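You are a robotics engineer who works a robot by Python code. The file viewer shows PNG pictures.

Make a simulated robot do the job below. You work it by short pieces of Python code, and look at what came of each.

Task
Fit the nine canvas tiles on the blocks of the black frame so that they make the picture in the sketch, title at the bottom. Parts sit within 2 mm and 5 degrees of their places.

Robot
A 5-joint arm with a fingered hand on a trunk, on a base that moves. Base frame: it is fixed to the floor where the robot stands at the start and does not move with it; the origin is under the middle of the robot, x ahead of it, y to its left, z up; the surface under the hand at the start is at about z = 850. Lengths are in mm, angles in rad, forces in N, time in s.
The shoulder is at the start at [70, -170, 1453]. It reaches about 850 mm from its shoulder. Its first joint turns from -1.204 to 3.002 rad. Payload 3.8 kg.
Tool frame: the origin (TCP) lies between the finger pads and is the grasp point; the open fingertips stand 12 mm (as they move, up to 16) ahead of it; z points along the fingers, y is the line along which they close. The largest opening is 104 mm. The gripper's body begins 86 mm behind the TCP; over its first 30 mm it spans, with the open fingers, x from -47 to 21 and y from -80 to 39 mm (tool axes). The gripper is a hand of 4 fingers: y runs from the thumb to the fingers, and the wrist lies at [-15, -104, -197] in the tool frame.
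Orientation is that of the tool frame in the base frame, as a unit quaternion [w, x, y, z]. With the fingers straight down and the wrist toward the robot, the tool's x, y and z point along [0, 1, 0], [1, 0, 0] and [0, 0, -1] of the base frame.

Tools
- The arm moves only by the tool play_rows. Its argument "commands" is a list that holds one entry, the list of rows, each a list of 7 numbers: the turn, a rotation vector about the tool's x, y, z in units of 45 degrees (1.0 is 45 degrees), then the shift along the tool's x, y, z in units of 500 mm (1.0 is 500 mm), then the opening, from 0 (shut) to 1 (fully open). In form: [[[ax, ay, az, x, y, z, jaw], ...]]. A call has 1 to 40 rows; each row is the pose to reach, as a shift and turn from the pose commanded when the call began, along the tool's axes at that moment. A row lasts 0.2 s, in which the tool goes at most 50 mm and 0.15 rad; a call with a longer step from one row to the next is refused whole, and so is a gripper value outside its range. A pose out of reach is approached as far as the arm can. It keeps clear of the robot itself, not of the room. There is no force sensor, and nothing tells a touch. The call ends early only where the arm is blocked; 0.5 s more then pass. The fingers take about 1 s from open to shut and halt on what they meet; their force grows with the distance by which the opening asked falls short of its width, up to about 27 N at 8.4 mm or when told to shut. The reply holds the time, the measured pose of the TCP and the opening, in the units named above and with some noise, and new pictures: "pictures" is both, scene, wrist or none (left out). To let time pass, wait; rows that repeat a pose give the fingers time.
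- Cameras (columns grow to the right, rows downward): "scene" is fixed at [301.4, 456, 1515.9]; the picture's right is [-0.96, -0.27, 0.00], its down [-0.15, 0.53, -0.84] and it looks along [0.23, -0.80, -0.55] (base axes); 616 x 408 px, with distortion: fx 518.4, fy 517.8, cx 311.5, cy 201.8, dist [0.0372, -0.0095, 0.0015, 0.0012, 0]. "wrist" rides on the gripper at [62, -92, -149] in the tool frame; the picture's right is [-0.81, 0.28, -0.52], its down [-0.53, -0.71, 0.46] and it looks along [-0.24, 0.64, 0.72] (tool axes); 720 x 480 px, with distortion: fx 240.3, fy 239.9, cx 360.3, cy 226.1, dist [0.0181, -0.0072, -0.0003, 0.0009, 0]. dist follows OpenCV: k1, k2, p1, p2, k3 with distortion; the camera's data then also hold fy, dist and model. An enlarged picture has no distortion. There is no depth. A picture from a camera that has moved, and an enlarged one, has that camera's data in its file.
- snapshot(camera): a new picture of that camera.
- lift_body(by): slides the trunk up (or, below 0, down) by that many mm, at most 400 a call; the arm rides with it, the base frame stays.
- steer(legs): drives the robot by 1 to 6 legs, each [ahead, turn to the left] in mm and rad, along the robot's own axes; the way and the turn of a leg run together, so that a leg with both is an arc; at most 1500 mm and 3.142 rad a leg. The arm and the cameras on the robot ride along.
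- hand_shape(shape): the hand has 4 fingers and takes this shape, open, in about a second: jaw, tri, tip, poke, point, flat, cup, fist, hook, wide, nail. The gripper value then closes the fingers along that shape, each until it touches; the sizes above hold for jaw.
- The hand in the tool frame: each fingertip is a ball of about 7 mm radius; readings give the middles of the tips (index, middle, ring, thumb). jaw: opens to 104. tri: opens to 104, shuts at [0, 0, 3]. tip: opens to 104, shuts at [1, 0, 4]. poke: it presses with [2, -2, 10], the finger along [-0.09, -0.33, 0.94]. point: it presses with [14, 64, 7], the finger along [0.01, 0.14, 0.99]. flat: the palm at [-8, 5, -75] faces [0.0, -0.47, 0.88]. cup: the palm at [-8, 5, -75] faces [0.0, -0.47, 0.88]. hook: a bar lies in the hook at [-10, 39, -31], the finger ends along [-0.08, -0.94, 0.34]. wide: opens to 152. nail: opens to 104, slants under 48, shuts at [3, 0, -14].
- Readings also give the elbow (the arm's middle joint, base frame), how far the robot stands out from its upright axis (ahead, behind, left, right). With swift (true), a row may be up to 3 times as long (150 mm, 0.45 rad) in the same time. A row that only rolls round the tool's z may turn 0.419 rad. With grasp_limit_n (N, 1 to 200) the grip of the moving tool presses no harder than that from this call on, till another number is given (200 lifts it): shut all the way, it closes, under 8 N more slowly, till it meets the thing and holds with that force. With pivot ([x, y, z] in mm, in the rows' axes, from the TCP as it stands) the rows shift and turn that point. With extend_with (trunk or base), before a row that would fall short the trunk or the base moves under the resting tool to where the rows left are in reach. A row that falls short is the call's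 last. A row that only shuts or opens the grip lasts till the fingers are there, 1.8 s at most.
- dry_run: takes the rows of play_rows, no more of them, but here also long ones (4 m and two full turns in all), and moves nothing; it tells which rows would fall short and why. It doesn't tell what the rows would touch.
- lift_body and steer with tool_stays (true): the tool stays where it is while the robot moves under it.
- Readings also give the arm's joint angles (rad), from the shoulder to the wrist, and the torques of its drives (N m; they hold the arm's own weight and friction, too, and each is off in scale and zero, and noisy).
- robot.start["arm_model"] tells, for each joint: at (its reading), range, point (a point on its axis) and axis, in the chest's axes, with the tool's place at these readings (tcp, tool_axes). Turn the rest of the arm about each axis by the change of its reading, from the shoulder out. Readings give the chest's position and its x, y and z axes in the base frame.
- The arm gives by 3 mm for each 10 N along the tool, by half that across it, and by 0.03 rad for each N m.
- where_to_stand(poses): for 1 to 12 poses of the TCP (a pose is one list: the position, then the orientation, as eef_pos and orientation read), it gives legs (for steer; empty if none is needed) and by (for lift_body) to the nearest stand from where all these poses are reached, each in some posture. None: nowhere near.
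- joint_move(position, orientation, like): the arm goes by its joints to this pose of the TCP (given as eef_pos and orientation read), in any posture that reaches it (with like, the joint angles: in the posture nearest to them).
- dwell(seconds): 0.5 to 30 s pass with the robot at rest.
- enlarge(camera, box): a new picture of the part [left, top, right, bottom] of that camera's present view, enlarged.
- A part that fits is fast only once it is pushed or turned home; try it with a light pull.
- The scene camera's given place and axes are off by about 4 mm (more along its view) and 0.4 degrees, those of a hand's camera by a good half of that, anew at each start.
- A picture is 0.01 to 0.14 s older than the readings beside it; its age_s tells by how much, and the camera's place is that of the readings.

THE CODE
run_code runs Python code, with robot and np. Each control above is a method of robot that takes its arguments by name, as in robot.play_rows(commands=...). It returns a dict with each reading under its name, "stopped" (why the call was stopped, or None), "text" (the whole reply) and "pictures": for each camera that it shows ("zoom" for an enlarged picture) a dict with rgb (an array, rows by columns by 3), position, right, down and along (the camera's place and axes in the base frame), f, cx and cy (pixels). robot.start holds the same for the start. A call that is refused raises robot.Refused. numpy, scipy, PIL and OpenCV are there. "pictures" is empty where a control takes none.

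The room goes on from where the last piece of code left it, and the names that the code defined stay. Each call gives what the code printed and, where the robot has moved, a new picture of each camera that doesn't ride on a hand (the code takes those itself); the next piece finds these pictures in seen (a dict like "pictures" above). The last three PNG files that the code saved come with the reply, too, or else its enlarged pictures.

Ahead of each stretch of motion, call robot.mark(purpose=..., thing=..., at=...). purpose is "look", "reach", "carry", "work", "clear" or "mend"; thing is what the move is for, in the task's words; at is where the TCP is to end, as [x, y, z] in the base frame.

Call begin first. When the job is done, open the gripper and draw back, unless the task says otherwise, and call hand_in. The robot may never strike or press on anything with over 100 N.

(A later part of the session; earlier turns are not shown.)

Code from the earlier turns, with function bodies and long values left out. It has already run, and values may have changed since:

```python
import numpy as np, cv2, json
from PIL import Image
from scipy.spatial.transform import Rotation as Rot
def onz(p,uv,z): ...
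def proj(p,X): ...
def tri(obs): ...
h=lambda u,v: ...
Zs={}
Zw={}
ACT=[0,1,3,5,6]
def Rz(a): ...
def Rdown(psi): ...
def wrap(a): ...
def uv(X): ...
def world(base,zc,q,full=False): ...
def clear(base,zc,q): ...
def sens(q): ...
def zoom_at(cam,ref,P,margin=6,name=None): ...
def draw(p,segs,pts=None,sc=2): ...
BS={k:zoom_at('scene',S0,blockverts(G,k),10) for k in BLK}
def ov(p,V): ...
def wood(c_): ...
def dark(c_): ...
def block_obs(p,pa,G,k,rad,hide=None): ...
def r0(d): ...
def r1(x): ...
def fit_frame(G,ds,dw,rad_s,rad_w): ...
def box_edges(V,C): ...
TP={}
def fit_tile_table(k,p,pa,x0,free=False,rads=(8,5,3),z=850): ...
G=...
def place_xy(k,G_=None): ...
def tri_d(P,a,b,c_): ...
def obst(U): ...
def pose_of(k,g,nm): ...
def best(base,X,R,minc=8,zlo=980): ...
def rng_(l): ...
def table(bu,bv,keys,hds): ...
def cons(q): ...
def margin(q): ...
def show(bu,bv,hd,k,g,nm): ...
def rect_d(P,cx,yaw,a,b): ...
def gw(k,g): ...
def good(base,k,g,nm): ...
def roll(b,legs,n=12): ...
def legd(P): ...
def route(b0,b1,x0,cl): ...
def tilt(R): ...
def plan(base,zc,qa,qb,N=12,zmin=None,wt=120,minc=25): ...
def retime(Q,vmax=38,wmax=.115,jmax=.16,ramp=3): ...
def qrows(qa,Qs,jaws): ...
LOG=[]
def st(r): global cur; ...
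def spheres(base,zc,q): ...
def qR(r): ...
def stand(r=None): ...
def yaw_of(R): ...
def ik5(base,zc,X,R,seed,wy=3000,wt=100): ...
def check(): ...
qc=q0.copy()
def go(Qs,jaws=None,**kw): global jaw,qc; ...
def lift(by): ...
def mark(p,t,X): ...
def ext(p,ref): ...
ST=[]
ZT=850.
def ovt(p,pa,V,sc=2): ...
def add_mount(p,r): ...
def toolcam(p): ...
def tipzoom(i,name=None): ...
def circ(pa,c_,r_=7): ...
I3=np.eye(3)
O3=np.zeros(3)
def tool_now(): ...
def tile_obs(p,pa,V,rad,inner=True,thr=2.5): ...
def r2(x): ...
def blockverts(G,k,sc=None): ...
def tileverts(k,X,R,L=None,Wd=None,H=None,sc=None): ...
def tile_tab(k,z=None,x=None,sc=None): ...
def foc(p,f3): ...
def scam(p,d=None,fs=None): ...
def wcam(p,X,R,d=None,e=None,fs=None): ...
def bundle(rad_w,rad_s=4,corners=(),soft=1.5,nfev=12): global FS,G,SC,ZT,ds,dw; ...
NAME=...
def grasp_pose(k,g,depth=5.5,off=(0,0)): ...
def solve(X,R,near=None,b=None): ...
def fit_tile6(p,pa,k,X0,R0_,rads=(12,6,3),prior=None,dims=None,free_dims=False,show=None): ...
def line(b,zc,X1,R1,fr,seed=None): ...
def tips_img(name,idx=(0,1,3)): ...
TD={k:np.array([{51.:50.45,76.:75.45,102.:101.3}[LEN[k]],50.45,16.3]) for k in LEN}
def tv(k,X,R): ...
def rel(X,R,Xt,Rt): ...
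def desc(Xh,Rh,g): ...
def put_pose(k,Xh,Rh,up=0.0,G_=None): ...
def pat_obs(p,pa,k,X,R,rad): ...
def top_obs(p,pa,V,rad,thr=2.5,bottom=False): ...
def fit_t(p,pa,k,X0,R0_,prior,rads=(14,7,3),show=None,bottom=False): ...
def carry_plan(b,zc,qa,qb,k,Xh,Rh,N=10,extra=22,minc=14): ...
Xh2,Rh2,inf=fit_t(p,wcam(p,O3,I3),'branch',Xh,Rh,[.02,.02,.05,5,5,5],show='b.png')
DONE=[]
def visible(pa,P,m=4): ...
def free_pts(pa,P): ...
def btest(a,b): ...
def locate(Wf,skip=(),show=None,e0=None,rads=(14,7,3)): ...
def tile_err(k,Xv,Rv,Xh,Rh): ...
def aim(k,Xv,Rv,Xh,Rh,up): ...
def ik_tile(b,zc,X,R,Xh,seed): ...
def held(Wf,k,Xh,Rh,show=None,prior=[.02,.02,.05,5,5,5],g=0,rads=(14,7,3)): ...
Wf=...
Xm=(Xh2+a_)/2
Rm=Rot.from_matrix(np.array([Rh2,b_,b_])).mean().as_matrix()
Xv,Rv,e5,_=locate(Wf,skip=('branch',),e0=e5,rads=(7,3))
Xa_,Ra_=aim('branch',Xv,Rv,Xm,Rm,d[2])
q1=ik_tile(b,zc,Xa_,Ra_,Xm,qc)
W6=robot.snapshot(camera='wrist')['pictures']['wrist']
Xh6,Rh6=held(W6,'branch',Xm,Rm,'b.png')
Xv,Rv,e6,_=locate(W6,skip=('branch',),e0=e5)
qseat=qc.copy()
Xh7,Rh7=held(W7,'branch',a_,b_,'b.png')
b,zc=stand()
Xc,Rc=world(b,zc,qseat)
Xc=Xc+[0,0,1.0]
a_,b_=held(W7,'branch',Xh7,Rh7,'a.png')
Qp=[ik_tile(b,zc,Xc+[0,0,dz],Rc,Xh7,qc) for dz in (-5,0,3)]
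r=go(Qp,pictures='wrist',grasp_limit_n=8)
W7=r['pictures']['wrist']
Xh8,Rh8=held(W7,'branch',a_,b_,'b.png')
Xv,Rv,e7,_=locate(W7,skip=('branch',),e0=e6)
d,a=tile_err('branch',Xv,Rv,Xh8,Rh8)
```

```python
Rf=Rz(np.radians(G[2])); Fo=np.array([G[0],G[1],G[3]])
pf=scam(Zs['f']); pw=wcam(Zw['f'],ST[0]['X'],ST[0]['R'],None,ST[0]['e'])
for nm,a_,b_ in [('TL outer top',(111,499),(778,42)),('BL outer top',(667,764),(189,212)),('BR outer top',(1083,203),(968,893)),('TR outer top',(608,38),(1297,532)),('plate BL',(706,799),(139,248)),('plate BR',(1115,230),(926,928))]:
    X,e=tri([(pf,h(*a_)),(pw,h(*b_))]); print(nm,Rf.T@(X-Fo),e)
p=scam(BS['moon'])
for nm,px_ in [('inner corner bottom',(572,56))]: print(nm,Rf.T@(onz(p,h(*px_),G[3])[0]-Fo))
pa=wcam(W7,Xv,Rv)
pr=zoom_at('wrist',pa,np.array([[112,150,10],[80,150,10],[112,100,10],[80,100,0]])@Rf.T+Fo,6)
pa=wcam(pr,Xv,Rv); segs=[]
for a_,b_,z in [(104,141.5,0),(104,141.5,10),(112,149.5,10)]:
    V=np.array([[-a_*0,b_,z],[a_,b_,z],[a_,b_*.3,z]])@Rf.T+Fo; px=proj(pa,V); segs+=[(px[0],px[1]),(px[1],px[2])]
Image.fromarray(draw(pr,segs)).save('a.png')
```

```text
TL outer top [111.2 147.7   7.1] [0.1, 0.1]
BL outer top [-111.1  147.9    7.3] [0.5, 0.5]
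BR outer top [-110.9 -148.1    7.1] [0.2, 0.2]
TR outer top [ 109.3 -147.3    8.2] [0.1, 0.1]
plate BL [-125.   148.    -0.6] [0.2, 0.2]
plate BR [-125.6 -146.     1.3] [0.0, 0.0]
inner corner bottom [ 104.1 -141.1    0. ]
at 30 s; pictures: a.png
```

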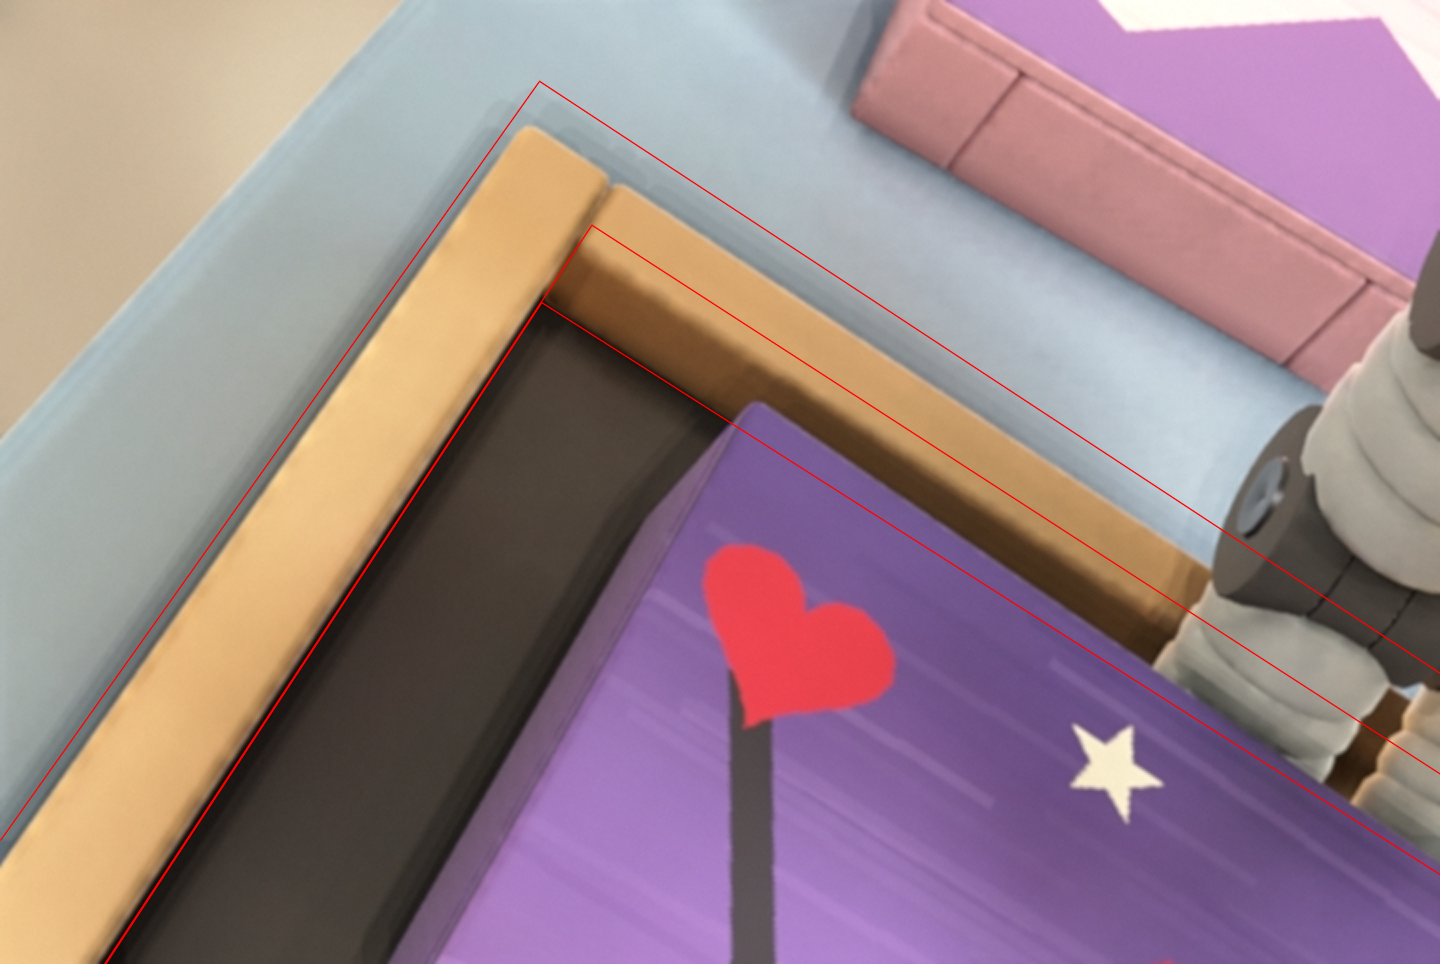

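```python
b,zc=stand(); Xc,Rc=world(b,zc,qc); y_=Rc[:,1]*[1,1,0]
P=[Xc+[0,0,-2.0]-y_*.6]*2+[Xc+[0,0,dz]-y_*.6 for dz in (3,11,21,28)]
Qp=[];q=qc
for X in P: q=ik5(b,zc,X,Rc,q); Qp.append(q)
Qp[1]=Qp[0]
print([round(tilt(world(b,zc,q)[1]),1) for q in Qp])
mark('clear',NAME['branch'],P[-1])
r=go(Qp,[0,55/104,55/104,57/104,61/104,64/104],pictures='wrist'); W8=r['pictures']['wrist']
Xv,Rv,e8,_=locate(W8,skip=('branch',),e0=e7)
def seated(Wf,k,Xv,Rv,show=None):
    X0,R0_=place_xy(k),Rz(np.radians(G[2]))
    p=zoom_at('wrist',wcam(Wf,Xv,Rv),tv(k,X0,R0_),12)
    Xt,Rt,inf=fit_t(p,wcam(p,Xv,Rv),k,X0,R0_,[.03,.03,.03,3,3,3],show=show); tile_err(k,O3,I3,Xt,Rt); print('   ',inf); return Xt,Rt
seated(W8,'branch',Xv,Rv,'a.png'); DONE.append('branch')
def loose(Wf,k,X,R,show=None,rads=(14,7,3)):
    X0,R0_=np.r_[TP[k][:2],ZT],Rz(np.radians(TP[k][2]))
    p=zoom_at('wrist',wcam(Wf,X,R),tv(k,X0,R0_),12)
    Xt,Rt,inf=fit_t(p,wcam(p,X,R),k,X0,R0_,[.003,.003,.03,4,4,2],rads=rads,show=show)
    dy=np.degrees(Rot.from_matrix(Rt@R0_.T).as_rotvec()[2]); print(f'  {k} seen off by',np.round(Xt-X0,2).tolist(),round(dy,2),inf); return Xt-X0,dy
loose(W8,'hill',Xv,Rv,'b.png')
```

```text
[np.float64(1.0), np.float64(1.0), np.float64(2.0), np.float64(3.6), np.float64(6.1), np.float64(8.1)]
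t 32.2 stopped None | eef [663.9, -117.9, 902.6] [-0.068, 0.779, 0.623, -0.022] gap 62.8 
  q [-1.037, 1.274, 0.0, 1.351, 0.0, 0.12, 1.548] base [432.5, 445.2, 0.06] chest [433.3, 446.6, 1432.8] 
  tips [[9.5, 38.6, 3.8], [-7.8, 39.5, 3.8], [-24.9, -6.8, -55.8], [-1.0, -40.4, 2.8]] tau [-1.39, 8.41, -0.48, -0.66, 0.07, 0.09, 0.11]
  eef-cmd [1.1 1.1 0.8] deg [0.03, 0.07, 0.33] | eef-fk(q) [1.  0.6 0.3] | dq mrad [-3.  5.  2.  2.  2.]
  frame fit: e mrad,mm [2.19, 2.37, -1.57, -0.13, -1.27, 0.97] {'moon': (132, 0.47), 'cloud': (83, 0.18), 'hill': (129, 0.5), 'birds': (174, 0.51), 'trunk': (177, 0.44), 'root': (152, 0.46)}
  branch off its place (up,left,height) mm [-0.35, 0.07, -0.3] turn deg [0.34, -0.73, 0.12]
    (0.2, ['432/433', '54/58', '2/3', '57/57', '0/3', '4/4'])
  hill seen off by [-0.54, -0.36, 0.3] -0.43 (0.2, ['93/93', '46/48', '23/27', '47/47', '1/6'])
at 32 s; pictures: scene, a.png, b.png
```

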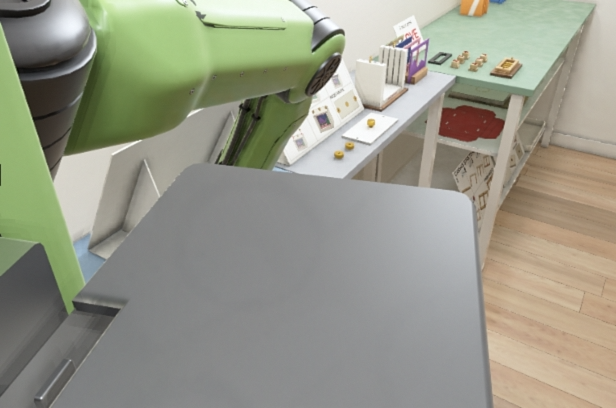

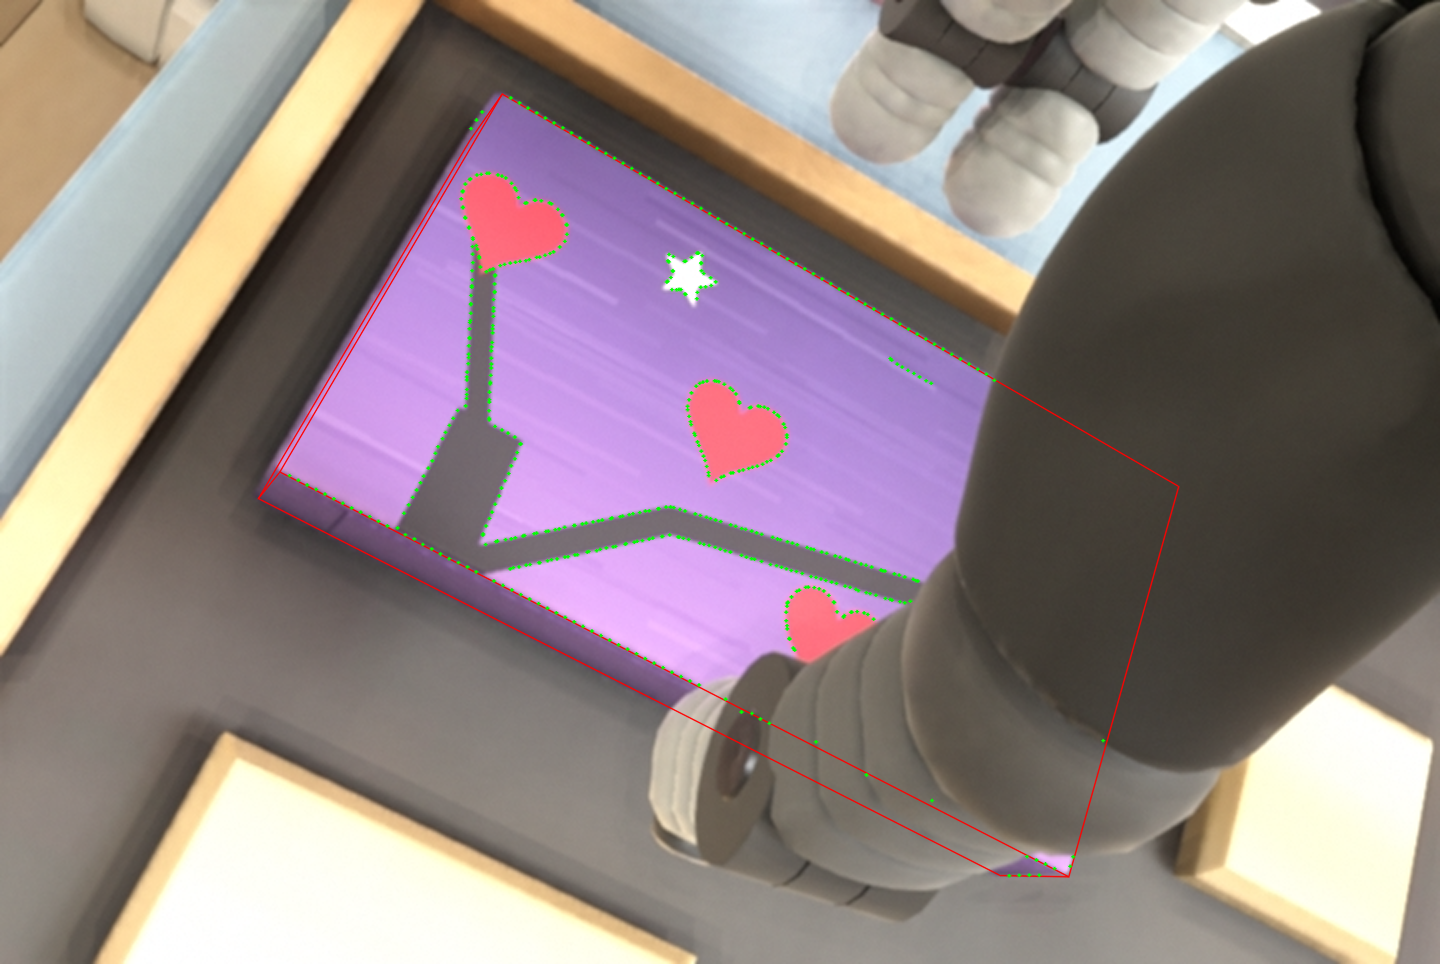

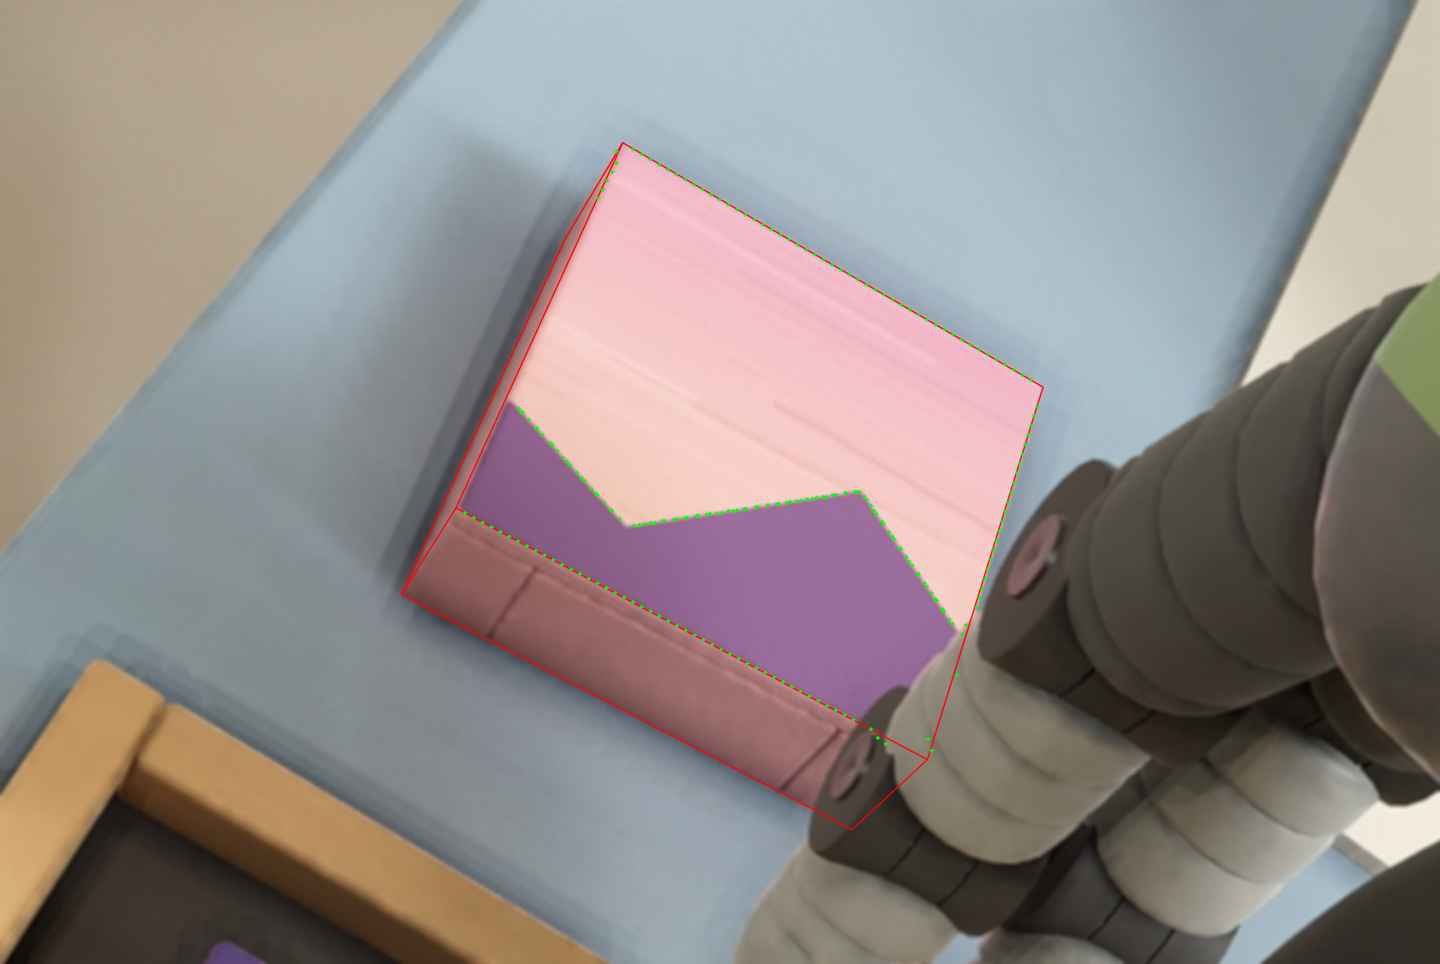

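```python
def free_plan(b,zc,qa,qb,N=8,extra=22,minc=18,vmax=36):
    Xa,Ra=world(b,zc,qa); Xb,Rb=world(b,zc,qb); TIPS=np.array([[8,45,11],[-9,45,11],[0,-45,11.]])
    za=(TIPS@Ra.T+Xa)[:,2].min(); zb=(TIPS@Rb.T+Xb)[:,2].min()
    def zmin(X,R,t):
        need=min(877+extra,za+np.linalg.norm((X-Xa)[:2])*.9,zb+np.linalg.norm((X-Xb)[:2])*.7)
        return need-(TIPS@R.T)[:,2].min()
    Qs=retime(plan(b,zc,qa,qb,N=N,zmin=zmin,minc=minc),vmax=vmax)
    I=[]
    for q in Qs:
        X,R=world(b,zc,q); I.append((*uv(X)[0],tilt(R),np.degrees(yaw_of(R)),(TIPS@R.T+X)[:,2].min(),clear(b,zc,q)))
    I=np.array(I); print('  rows',len(Qs),'max tilt',I[:,3].max().round(),'tips low',I[:,5].round().tolist(),'min clr',I[:,6].min().round())
    return Qs
TP['hill']+=[-.3,-.2,-.3]
b,zc=stand(); Xg,Rg=grasp_pose('hill',0,4.5); qg,zg=solve(Xg,Rg); print(np.round(qg,2).tolist(),zg,zc,np.round(cons(qg),1))
Qs=free_plan(b,zc,qc,qg)
assert min(clear(b,z,qg) for z in np.linspace(zg,zc,5))>15
mark('reach',NAME['hill'],Xg)
r=go(Qs,[64/104]*len(Qs),pictures='wrist'); W9=r['pictures']['wrist']; X,R=tool_now()
dX,dy=loose(W9,'hill',X,R,'a.png')
print('tile in tool frame after lowering',R.T@(np.r_[TP['hill'][:2],ZT+16.3]+dX-(X+[0,0,zg-zc])))
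```

```text
[-0.91, 1.39, 0.0, 1.41, 0.0, 0.04, 1.55] 1349.2836601658732 1432.8 [  3.3   4.1   0.2 113.8]
  rows 6 max tilt 8.0 tips low [889.0, 899.0, 912.0, 925.0, 934.0, 939.0] min clr 55.0
t 33.7 stopped None | eef [772.6, -115.4, 951.6] [0.001, 0.754, 0.657, 0.0] gap 62.8 
  q [-0.913, 1.393, 0.0, 1.414, 0.0, 0.037, 1.548] base [432.4, 445.2, 0.06] chest [433.8, 447.6, 1435.2] 
  tips [[9.5, 38.6, 3.8], [-7.8, 39.5, 3.8], [-24.9, -6.8, -55.8], [-1.0, -40.4, 2.8]] tau [1.93, 9.88, -0.55, -0.54, 0.08, -0.11, 0.11]
  eef-cmd [ 0.4 -0.4 -0.7] deg [-0.08, -0.07, -0.21] | eef-fk(q) [ 0.4 -0.7 -0.5] | dq mrad [ 0. -1.  2. -4.  0.]
  hill seen off by [3.6, 0.42, -0.56] -0.06 (0.47, ['40/47', '50/50', '29/37', '0/3', '6/6'])
tile in tool frame after lowering [-0.1  2.9  2.1]
at 34 s; pictures: scene, a.png
```

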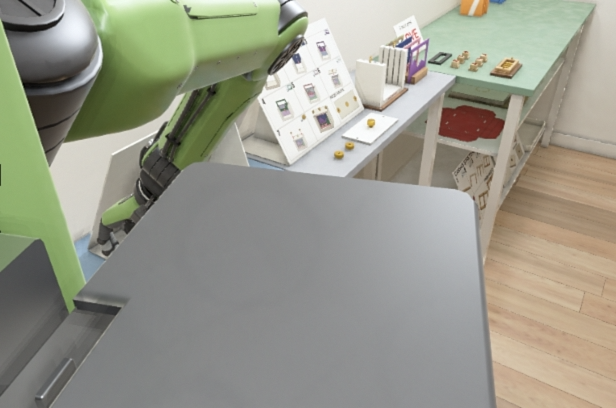

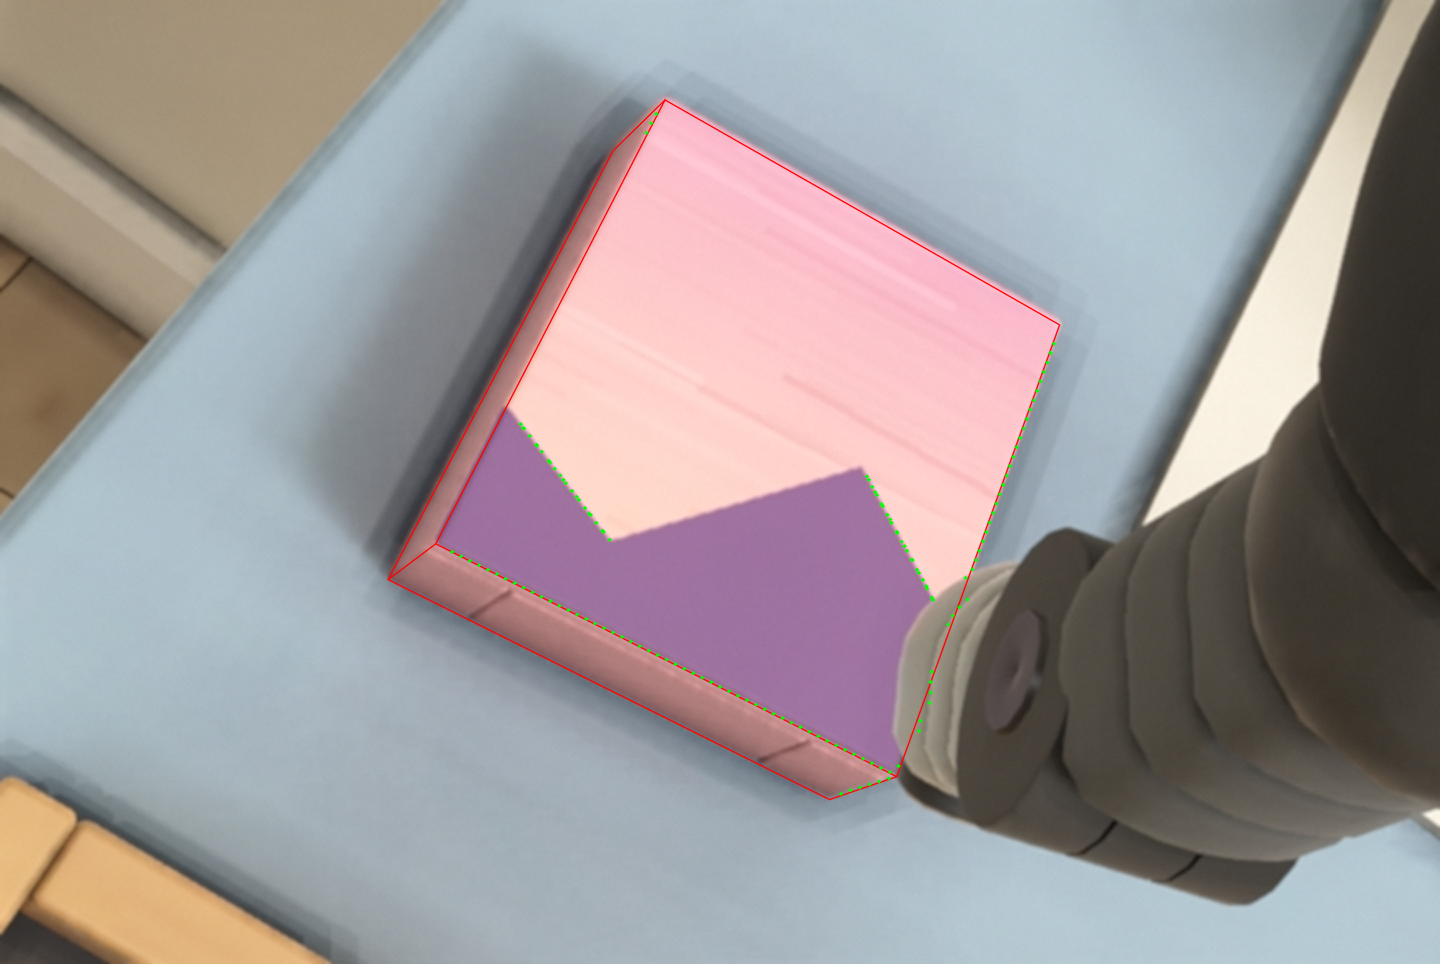

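```python
for l in LOG: print(l['t'],l['chest position'],l['trunk travel left (down, up)'],l['robot x, y, heading'],np.round(l['chest axes'],4)[[0,0,1],[1,2,2]].tolist())
W9=robot.snapshot(camera='wrist')['pictures']['wrist']
dX,dy=loose(W9,'hill',X,R,'a.png',rads=(24,14,7,4,3))
Xv,Rv,e9,_=locate(W9); 
print(W9['position']-wcam(W9,X,R)['position'])
```

```text
0.9 [-0.1, -0.3, 1452.3] [-905.0, 35.0] [-0.5, 0.8, 0.0] [0.0, 0.0, 0.0003]
8.4 [433.2, 447.1, 1452.7] [-905.0, 35.0] [432.5, 445.2, 0.06] [0.0603, 0.0002, 0.0]
12.5 [433.7, 446.7, 1452.7] [-905.0, 35.0] [432.4, 445.2, 0.06] [0.0603, -0.0002, 0.0003]
13.9 [432.3, 447.8, 1386.1] [-838.0, 102.0] [432.4, 445.2, 0.06] [0.0603, 0.0002, 0.0001]
15.7 [432.5, 447.6, 1386.1] [-838.0, 102.0] [432.4, 445.2, 0.06] [0.0603, 0.0, 0.0003]
18.1 [432.6, 447.6, 1386.1] [-838.0, 102.0] [432.4, 445.2, 0.06] [0.0602, -0.0001, 0.0003]
19.5 [433.7, 446.6, 1457.6] [-910.0, 30.0] [432.4, 445.2, 0.06] [0.0602, -0.0001, 0.0004]
23.9 [433.6, 446.6, 1457.6] [-910.0, 30.0] [432.4, 445.2, 0.06] [0.0603, 0.0, 0.0003]
24.6 [433.4, 446.5, 1457.5] [-910.0, 30.0] [432.4, 445.2, 0.06] [0.0602, 0.0001, 0.0004]
25.3 [433.6, 446.6, 1457.6] [-910.0, 30.0] [432.4, 445.2, 0.06] [0.0603, 0.0, 0.0003]
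26.2 [433.1, 446.6, 1435.5] [-887.0, 53.0] [432.4, 445.2, 0.06] [0.0602, 0.0002, -0.0002]
26.9 [433.0, 450.2, 1432.4] [-887.0, 53.0] [432.4, 445.2, 0.058] [0.06, 0.0012, -0.0018]
27.8 [433.9, 446.3, 1433.4] [-887.0, 53.0] [432.5, 445.2, 0.06] [0.0605, 0.0001, 0.0003]
28.9 [429.0, 450.8, 1433.3] [-887.0, 53.0] [432.4, 445.2, 0.058] [0.0598, 0.0019, -0.0033]
29.9 [432.7, 446.7, 1435.2] [-887.0, 53.0] [432.5, 445.2, 0.06] [0.0607, 0.0002, 0.0005]
32.2 [433.3, 446.6, 1432.8] [-887.0, 53.0] [432.5, 445.2, 0.06] [0.0603, -0.0001, 0.0003]
33.7 [433.8, 447.6, 1435.2] [-887.0, 53.0] [432.4, 445.2, 0.06] [0.0602, -0.0002, 0.0003]
  hill seen off by [3.13, 1.21, 1.45] -0.1 (0.46, ['91/91', '51/51', '31/40', '44/44', '6/6', '6/6'])
  frame fit: e mrad,mm [-0.41, 0.63, 1.27, -1.46, -1.02, 0.61] {'cloud': (33, 0.11)}
[ 1.2 -2.4  1.2]
at 34 s; pictures: a.png
```

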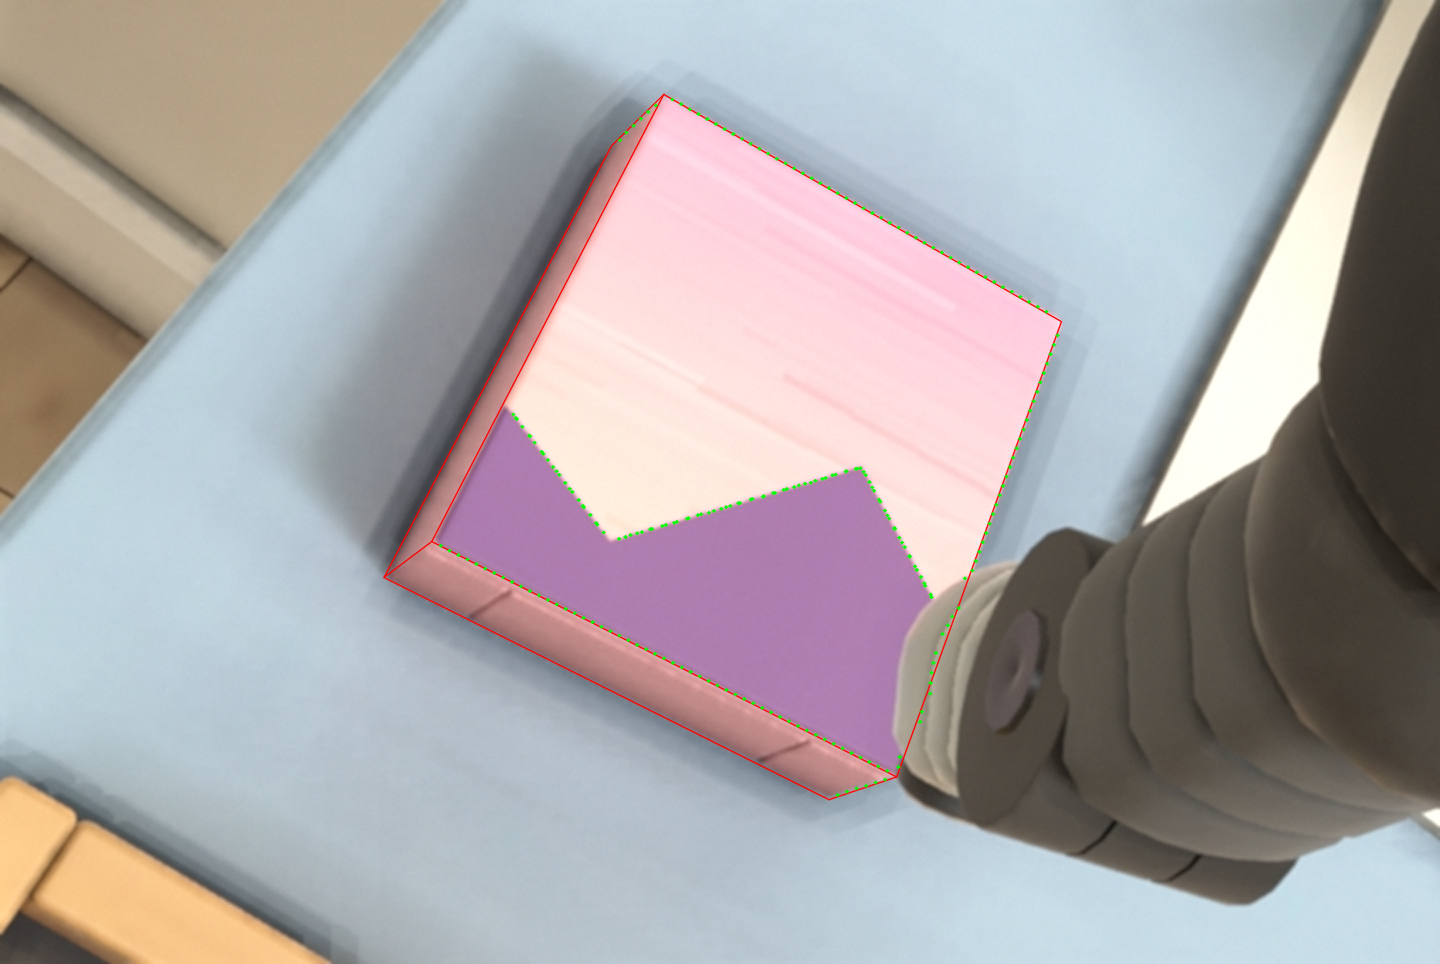

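```python
ZTRK=1434.2  # chest height, tracked from the lifts
BASES=[(l['chest position'][:2],l['chest axes'][0][1]) for l in LOG[1:] if abs(l['chest axes'][1][2])<.001]
def stand(r=None):
    return np.array([*np.mean([a for a,_ in BASES],0),np.mean([t for _,t in BASES])]),ZTRK
BASES=[(a,np.arcsin(t)) for a,t in BASES]
def note_base(r):
    ax=np.array(r['chest axes'])
    if abs(ax[1,2])<.001 and abs(ax[0,2])<.001: BASES.append((r['chest position'][:2],np.arctan2(ax[0,1]-ax[1,0],ax[0,0]+ax[1,1])))
def st(r):
    global cur
    cur=r; LOG.append({k:v for k,v in r.items() if k not in('pictures','text')}); note_base(r)
    print('t',r['t'],'stopped',r['stopped'],'| eef',r['eef_pos'],'gap',r['finger_gap'],'chest',r['chest position'],'tips',[r['fingertips'][i] for i in (0,1,3)],'tau',[r['joint torques'][i] for i in ACT])
    return r
def lift(by):
    global ZTRK
    r=st(robot.lift_body(by=float(by))); ZTRK+=by; check()
    if r['stopped']: print(r['text'])
    return r
def snap(): return robot.snapshot(camera='wrist')['pictures']['wrist']
lift(-85.4)
r=go([qc],[0],grasp_limit_n=8,pictures='wrist'); Wf=r['pictures']['wrist']; X,R=tool_now()
def nominal(g,depth=4.5,off=(0,0)): return np.array([-off[0],-off[1],4-depth+16.3]),Rdown(np.radians(g)).T
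Xh,Rh=held(Wf,'hill',*nominal(0),show='a.png',prior=[.008,.008,.05,4,3,2],rads=(24,14,7,4,3))
```

```text
t 35.2 stopped None | eef [772.1, -115.9, 866.4] gap 62.8 chest [434.4, 446.8, 1349.1] tips [[9.5, 38.6, 3.8], [-7.8, 39.5, 3.8], [-1.0, -40.4, 2.8]] tau [1.4, 10.19, -0.22, -0.13, 0.1]
  eef-cmd [ 0.4 -0.2  0.5] deg [-0.08, -0.07, -0.22] | eef-fk(q) [ 0.3 -0.8  0.7] | dq mrad [ 0. -1.  2. -3.  2.]
t 36.7 stopped None | eef [771.9, -115.8, 866.2] gap 45.2 chest [434.4, 446.7, 1349.1] tips [[9.3, 30.3, 3.6], [-10.0, 30.3, 4.7], [0.1, -32.5, 2.6]] tau [2.02, 10.03, -0.61, -0.07, 0.1]
  eef-cmd [ 0.1 -0.1  0.3] deg [-0.08, -0.07, -0.22] | eef-fk(q) [ 0.7 -0.8  1. ] | dq mrad [ 0. -3.  2. -3.  0.]
  in hand: top middle [0.0, 0.49, 0.11] turn deg [-0.15, 0.05, 0.2] (0.16, ['72/72', '45/46', '25/26', '38/38', '9/9'])
at 37 s; pictures: scene, a.png
```

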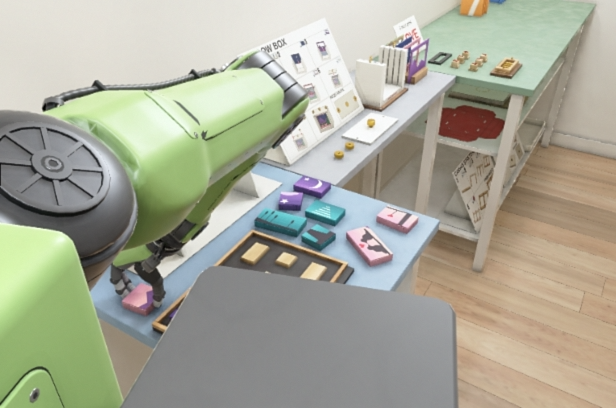

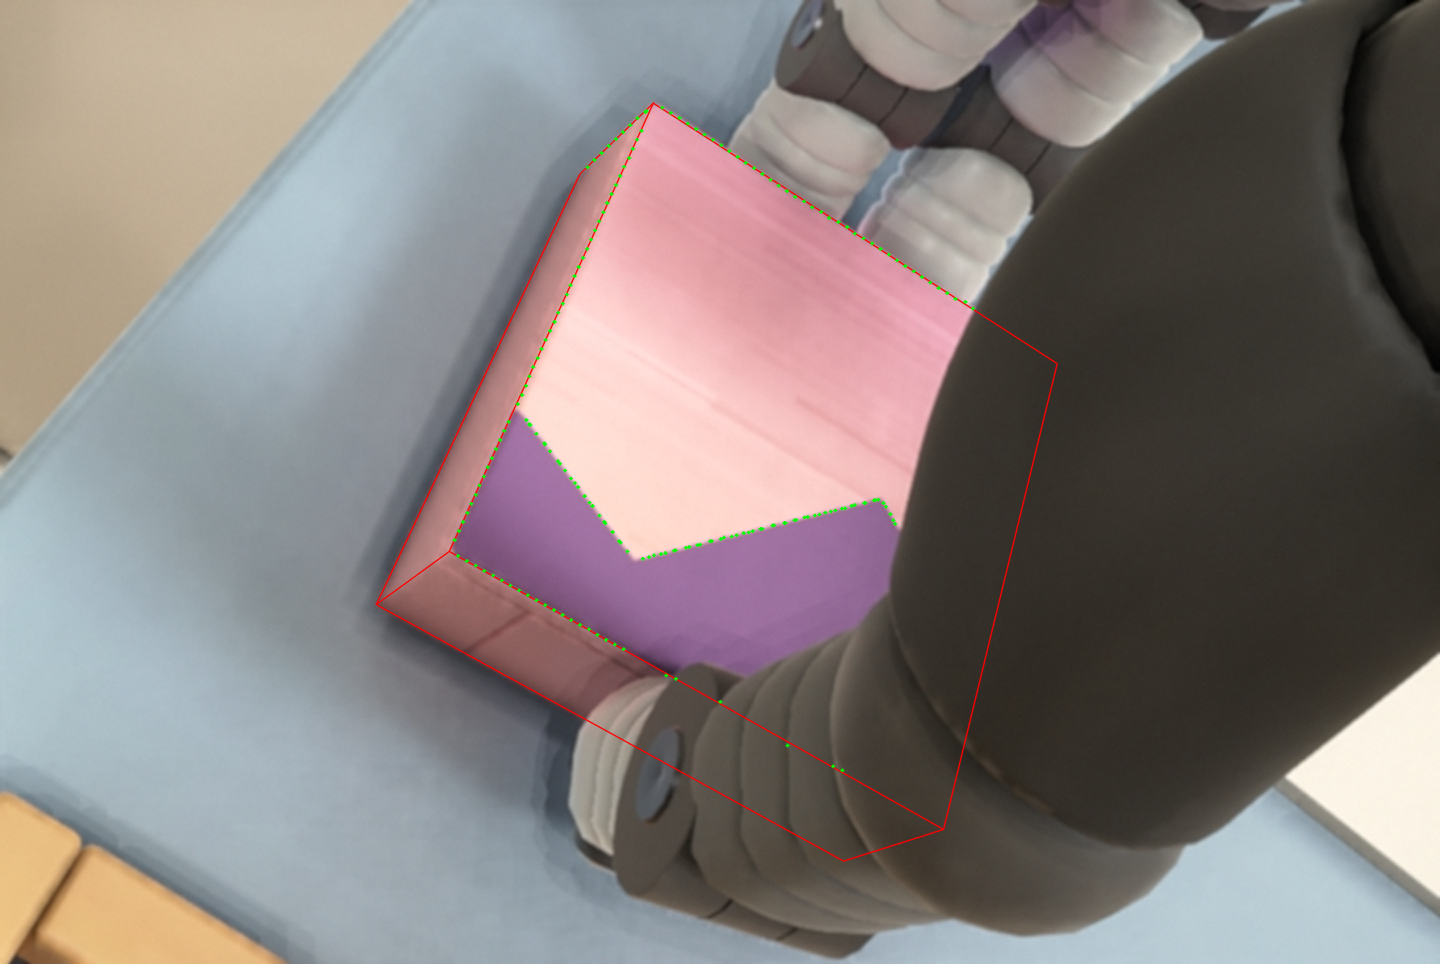

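```python
def carry_plan(b,zc,qa,qb,k,Xh,Rh,N=12,extra=20,minc=20,up_slope=1.5,verbose=True):
    Vh=tv(k,Xh,Rh)[:4]
    Xa,Ra=world(b,zc,qa); Xb,Rb=world(b,zc,qb)
    za=(Vh@Ra.T+Xa)[:,2].min(); zb=(Vh@Rb.T+Xb)[:,2].min(); ya,yb=yaw_of(Ra),yaw_of(Rb); rad=np.hypot(*TD[k][:2])/2
    def zmin(X,R,t):
        da=np.linalg.norm((X-Xa)[:2])+abs(wrap(yaw_of(R)-ya))*rad*.7; db=np.linalg.norm((X-Xb)[:2])+abs(wrap(yaw_of(R)-yb))*rad*.7
        return min(877+extra,za+da*up_slope,zb+db*.9)-(Vh@R.T)[:,2].min()
    Qs=retime(plan(b,zc,qa,qb,N=N,zmin=zmin,minc=minc),vmax=34,wmax=.115)
    if verbose:
      for q in Qs:
        X,R=world(b,zc,q); print(' ',uv(X)[0].round(0),'tilt',round(tilt(R)),'yaw',round(np.degrees(yaw_of(R))),'low',round((Vh@R.T+X)[:,2].min()),'clr',round(clear(b,zc,q)),'room',round(room(k,X+R@Xh,R@Rh),1))
    return Qs
def room(k,Xt,Rt):
    """least distance from the held tile's underside to the other tiles and the frame"""
    L,Wd,_=TD[k]; a=np.linspace(-1,1,9)
    P=np.array([[u_*Wd/2,v_*L/2,0] for u_ in a for v_ in a])@Rt.T+Xt; d=[]
    for j in TP:
        if j==k: continue
        c_,y_,top=(place_xy(j)[:2],G[2],G[3]+16.3) if j in DONE else (TP[j][:2],TP[j][2],ZT+16.3)
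        d.append(np.hypot(np.maximum(rect_d(P[:,:2],c_,y_,TD[j][1]/2,TD[j][0]/2),0),np.maximum(P[:,2]-top,0)).min())
    d.append(np.hypot(np.maximum(rect_d(P[:,:2],G[:2],G[2],112,149),0),np.maximum(P[:,2]-G[3]-8,0)).min())
    return min(d)
b,zc=stand(); Xp,Rp=put_pose('hill',Xh,Rh,2.0); qp,zp=solve(Xp,Rp); print(np.round(qp,2).tolist(),zp,zc,np.round(cons(qp),1))
qs_=ik_tile(b,zc,Xp,Rp,Xh,qp); print('tilt at seat without trunk',tilt(world(b,zc,qs_)[1]))
qh=ik_tile(b,zc,Xp+[0,0,17],Rp,Xh,qs_); print('hover tilt',tilt(world(b,zc,qh)[1]))
Qs=carry_plan(b,zc,qc,qh,'hill',Xh,Rh)
```

```text
[-0.87, 1.16, 0.0, 0.51, 0.0, 0.88, 1.38] 1338.6854305612264 1348.8 [  2.7   1.7   0.5 115.1]
tilt at seat without trunk 1.6550458537001411
hover tilt 1.011809832577471
  [776.  91. 869.] tilt 1 yaw -6 low 852 clr 25 room 32.4
  [780.  90. 878.] tilt 3 yaw -4 low 860 clr 34 room 35.5
  [793.  82. 897.] tilt 5 yaw 0 low 878 clr 53 room 48.7
  [802.  63. 918.] tilt 6 yaw 3 low 899 clr 40 room 65.8
  [794.  33. 927.] tilt 7 yaw 2 low 908 clr 34 room 64.4
  [778.   5. 929.] tilt 7 yaw 0 low 910 clr 21 room 56.1
  [760. -21. 928.] tilt 7 yaw -2 low 909 clr 20 room 45.7
  [740. -46. 927.] tilt 6 yaw -4 low 908 clr 35 room 40.7
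  [718. -69. 926.] tilt 4 yaw -5 low 908 clr 62 room 40.1
  [694. -90. 924.] tilt 3 yaw -7 low 906 clr 80 room 38.8
  [ 668. -108.  920.] tilt 2 yaw -8 low 903 clr 76 room 35.1
  [ 640. -121.  911.] tilt 1 yaw -10 low 894 clr 66 room 26.0
  [ 621. -125.  901.] tilt 1 yaw -12 low 884 clr 57 room 16.3
  [ 612. -126.  895.] tilt 1 yaw -13 low 878 clr 51 room 10.5
at 37 s; pictures: none, as the robot has not moved
```

```python
Qs=carry_plan(b,zc,qc,qh,'hill',Xh,Rh,minc=35,verbose=True)
mark('carry',NAME['hill'],put_pose('hill',Xh,Rh)[0])
r=go(Qs,pictures='none'); Wf=snap()
Image.fromarray(Wf['rgb']).resize((1440,960),Image.LANCZOS).save('c.png')
Xh,Rh=held(Wf,'hill',Xh,Rh,'a.png',prior=[.015,.015,.05,3,3,2]); Xv,Rv,e_,_=locate(Wf,skip=('hill',),show='b.png'); d,a=tile_err('hill',Xv,Rv,Xh,Rh)
```

```text
[776.  91. 869.] tilt 1 yaw -6 low 852 clr 25 room 32.5
  [780.  90. 877.] tilt 3 yaw -3 low 860 clr 33 room 34.8
  [789.  83. 895.] tilt 4 yaw 2 low 876 clr 51 room 44.2
  [797.  69. 914.] tilt 5 yaw 7 low 896 clr 45 room 58.4
  [790.  45. 927.] tilt 6 yaw 9 low 908 clr 43 room 60.6
  [773.  18. 933.] tilt 6 yaw 9 low 914 clr 39 room 55.8
  [754.  -8. 934.] tilt 6 yaw 7 low 915 clr 36 room 50.2
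  [734. -34. 933.] tilt 5 yaw 5 low 914 clr 43 room 46.9
  [712. -58. 931.] tilt 5 yaw 3 low 913 clr 62 room 45.4
  [689. -81. 928.] tilt 3 yaw -1 low 910 clr 84 room 42.5
  [ 665. -101.  922.] tilt 2 yaw -4 low 905 clr 78 room 37.1
  [ 639. -117.  912.] tilt 1 yaw -8 low 894 clr 67 room 26.8
  [ 621. -124.  901.] tilt 1 yaw -11 low 884 clr 57 room 16.5
  [ 612. -126.  895.] tilt 1 yaw -13 low 878 clr 51 room 10.5
t 39.9 stopped None | eef [558.2, -280.9, 894.7] gap 45.4 chest [434.4, 446.4, 1348.7] tips [[9.4, 29.1, 3.7], [-8.7, 28.7, 4.0], [0.1, -32.5, 2.6]] tau [-3.63, 13.11, -3.28, 0.12, 0.1]
  eef-cmd [ 0.4  1.6 -0.3] deg [0.12, -0.25, 0.2] | eef-fk(q) [ 0.1  1.  -0.7] | dq mrad [ 4. -1. -5.  8. -3.]
  in hand: top middle [-0.13, -0.49, -0.27] turn deg [-0.2, -0.41, -0.27] (0.24, ['72/72', '39/45', '20/25', '1/3', '38/38', '9/9'])
  frame fit: e mrad,mm [-0.53, 4.26, 2.92, 0.06, -0.71, 1.19] {'moon': (74, 0.2), 'cloud': (138, 0.22), 'birds': (191, 0.32), 'trunk': (200, 0.43), 'refl': (176, 0.14), 'reeds': (213, 0.29)}
  hill off its place (up,left,height) mm [-0.63, 0.16, 20.64] turn deg [0.63, 0.16, 0.84]
at 40 s; pictures: scene, c.png, a.png, b.png
```

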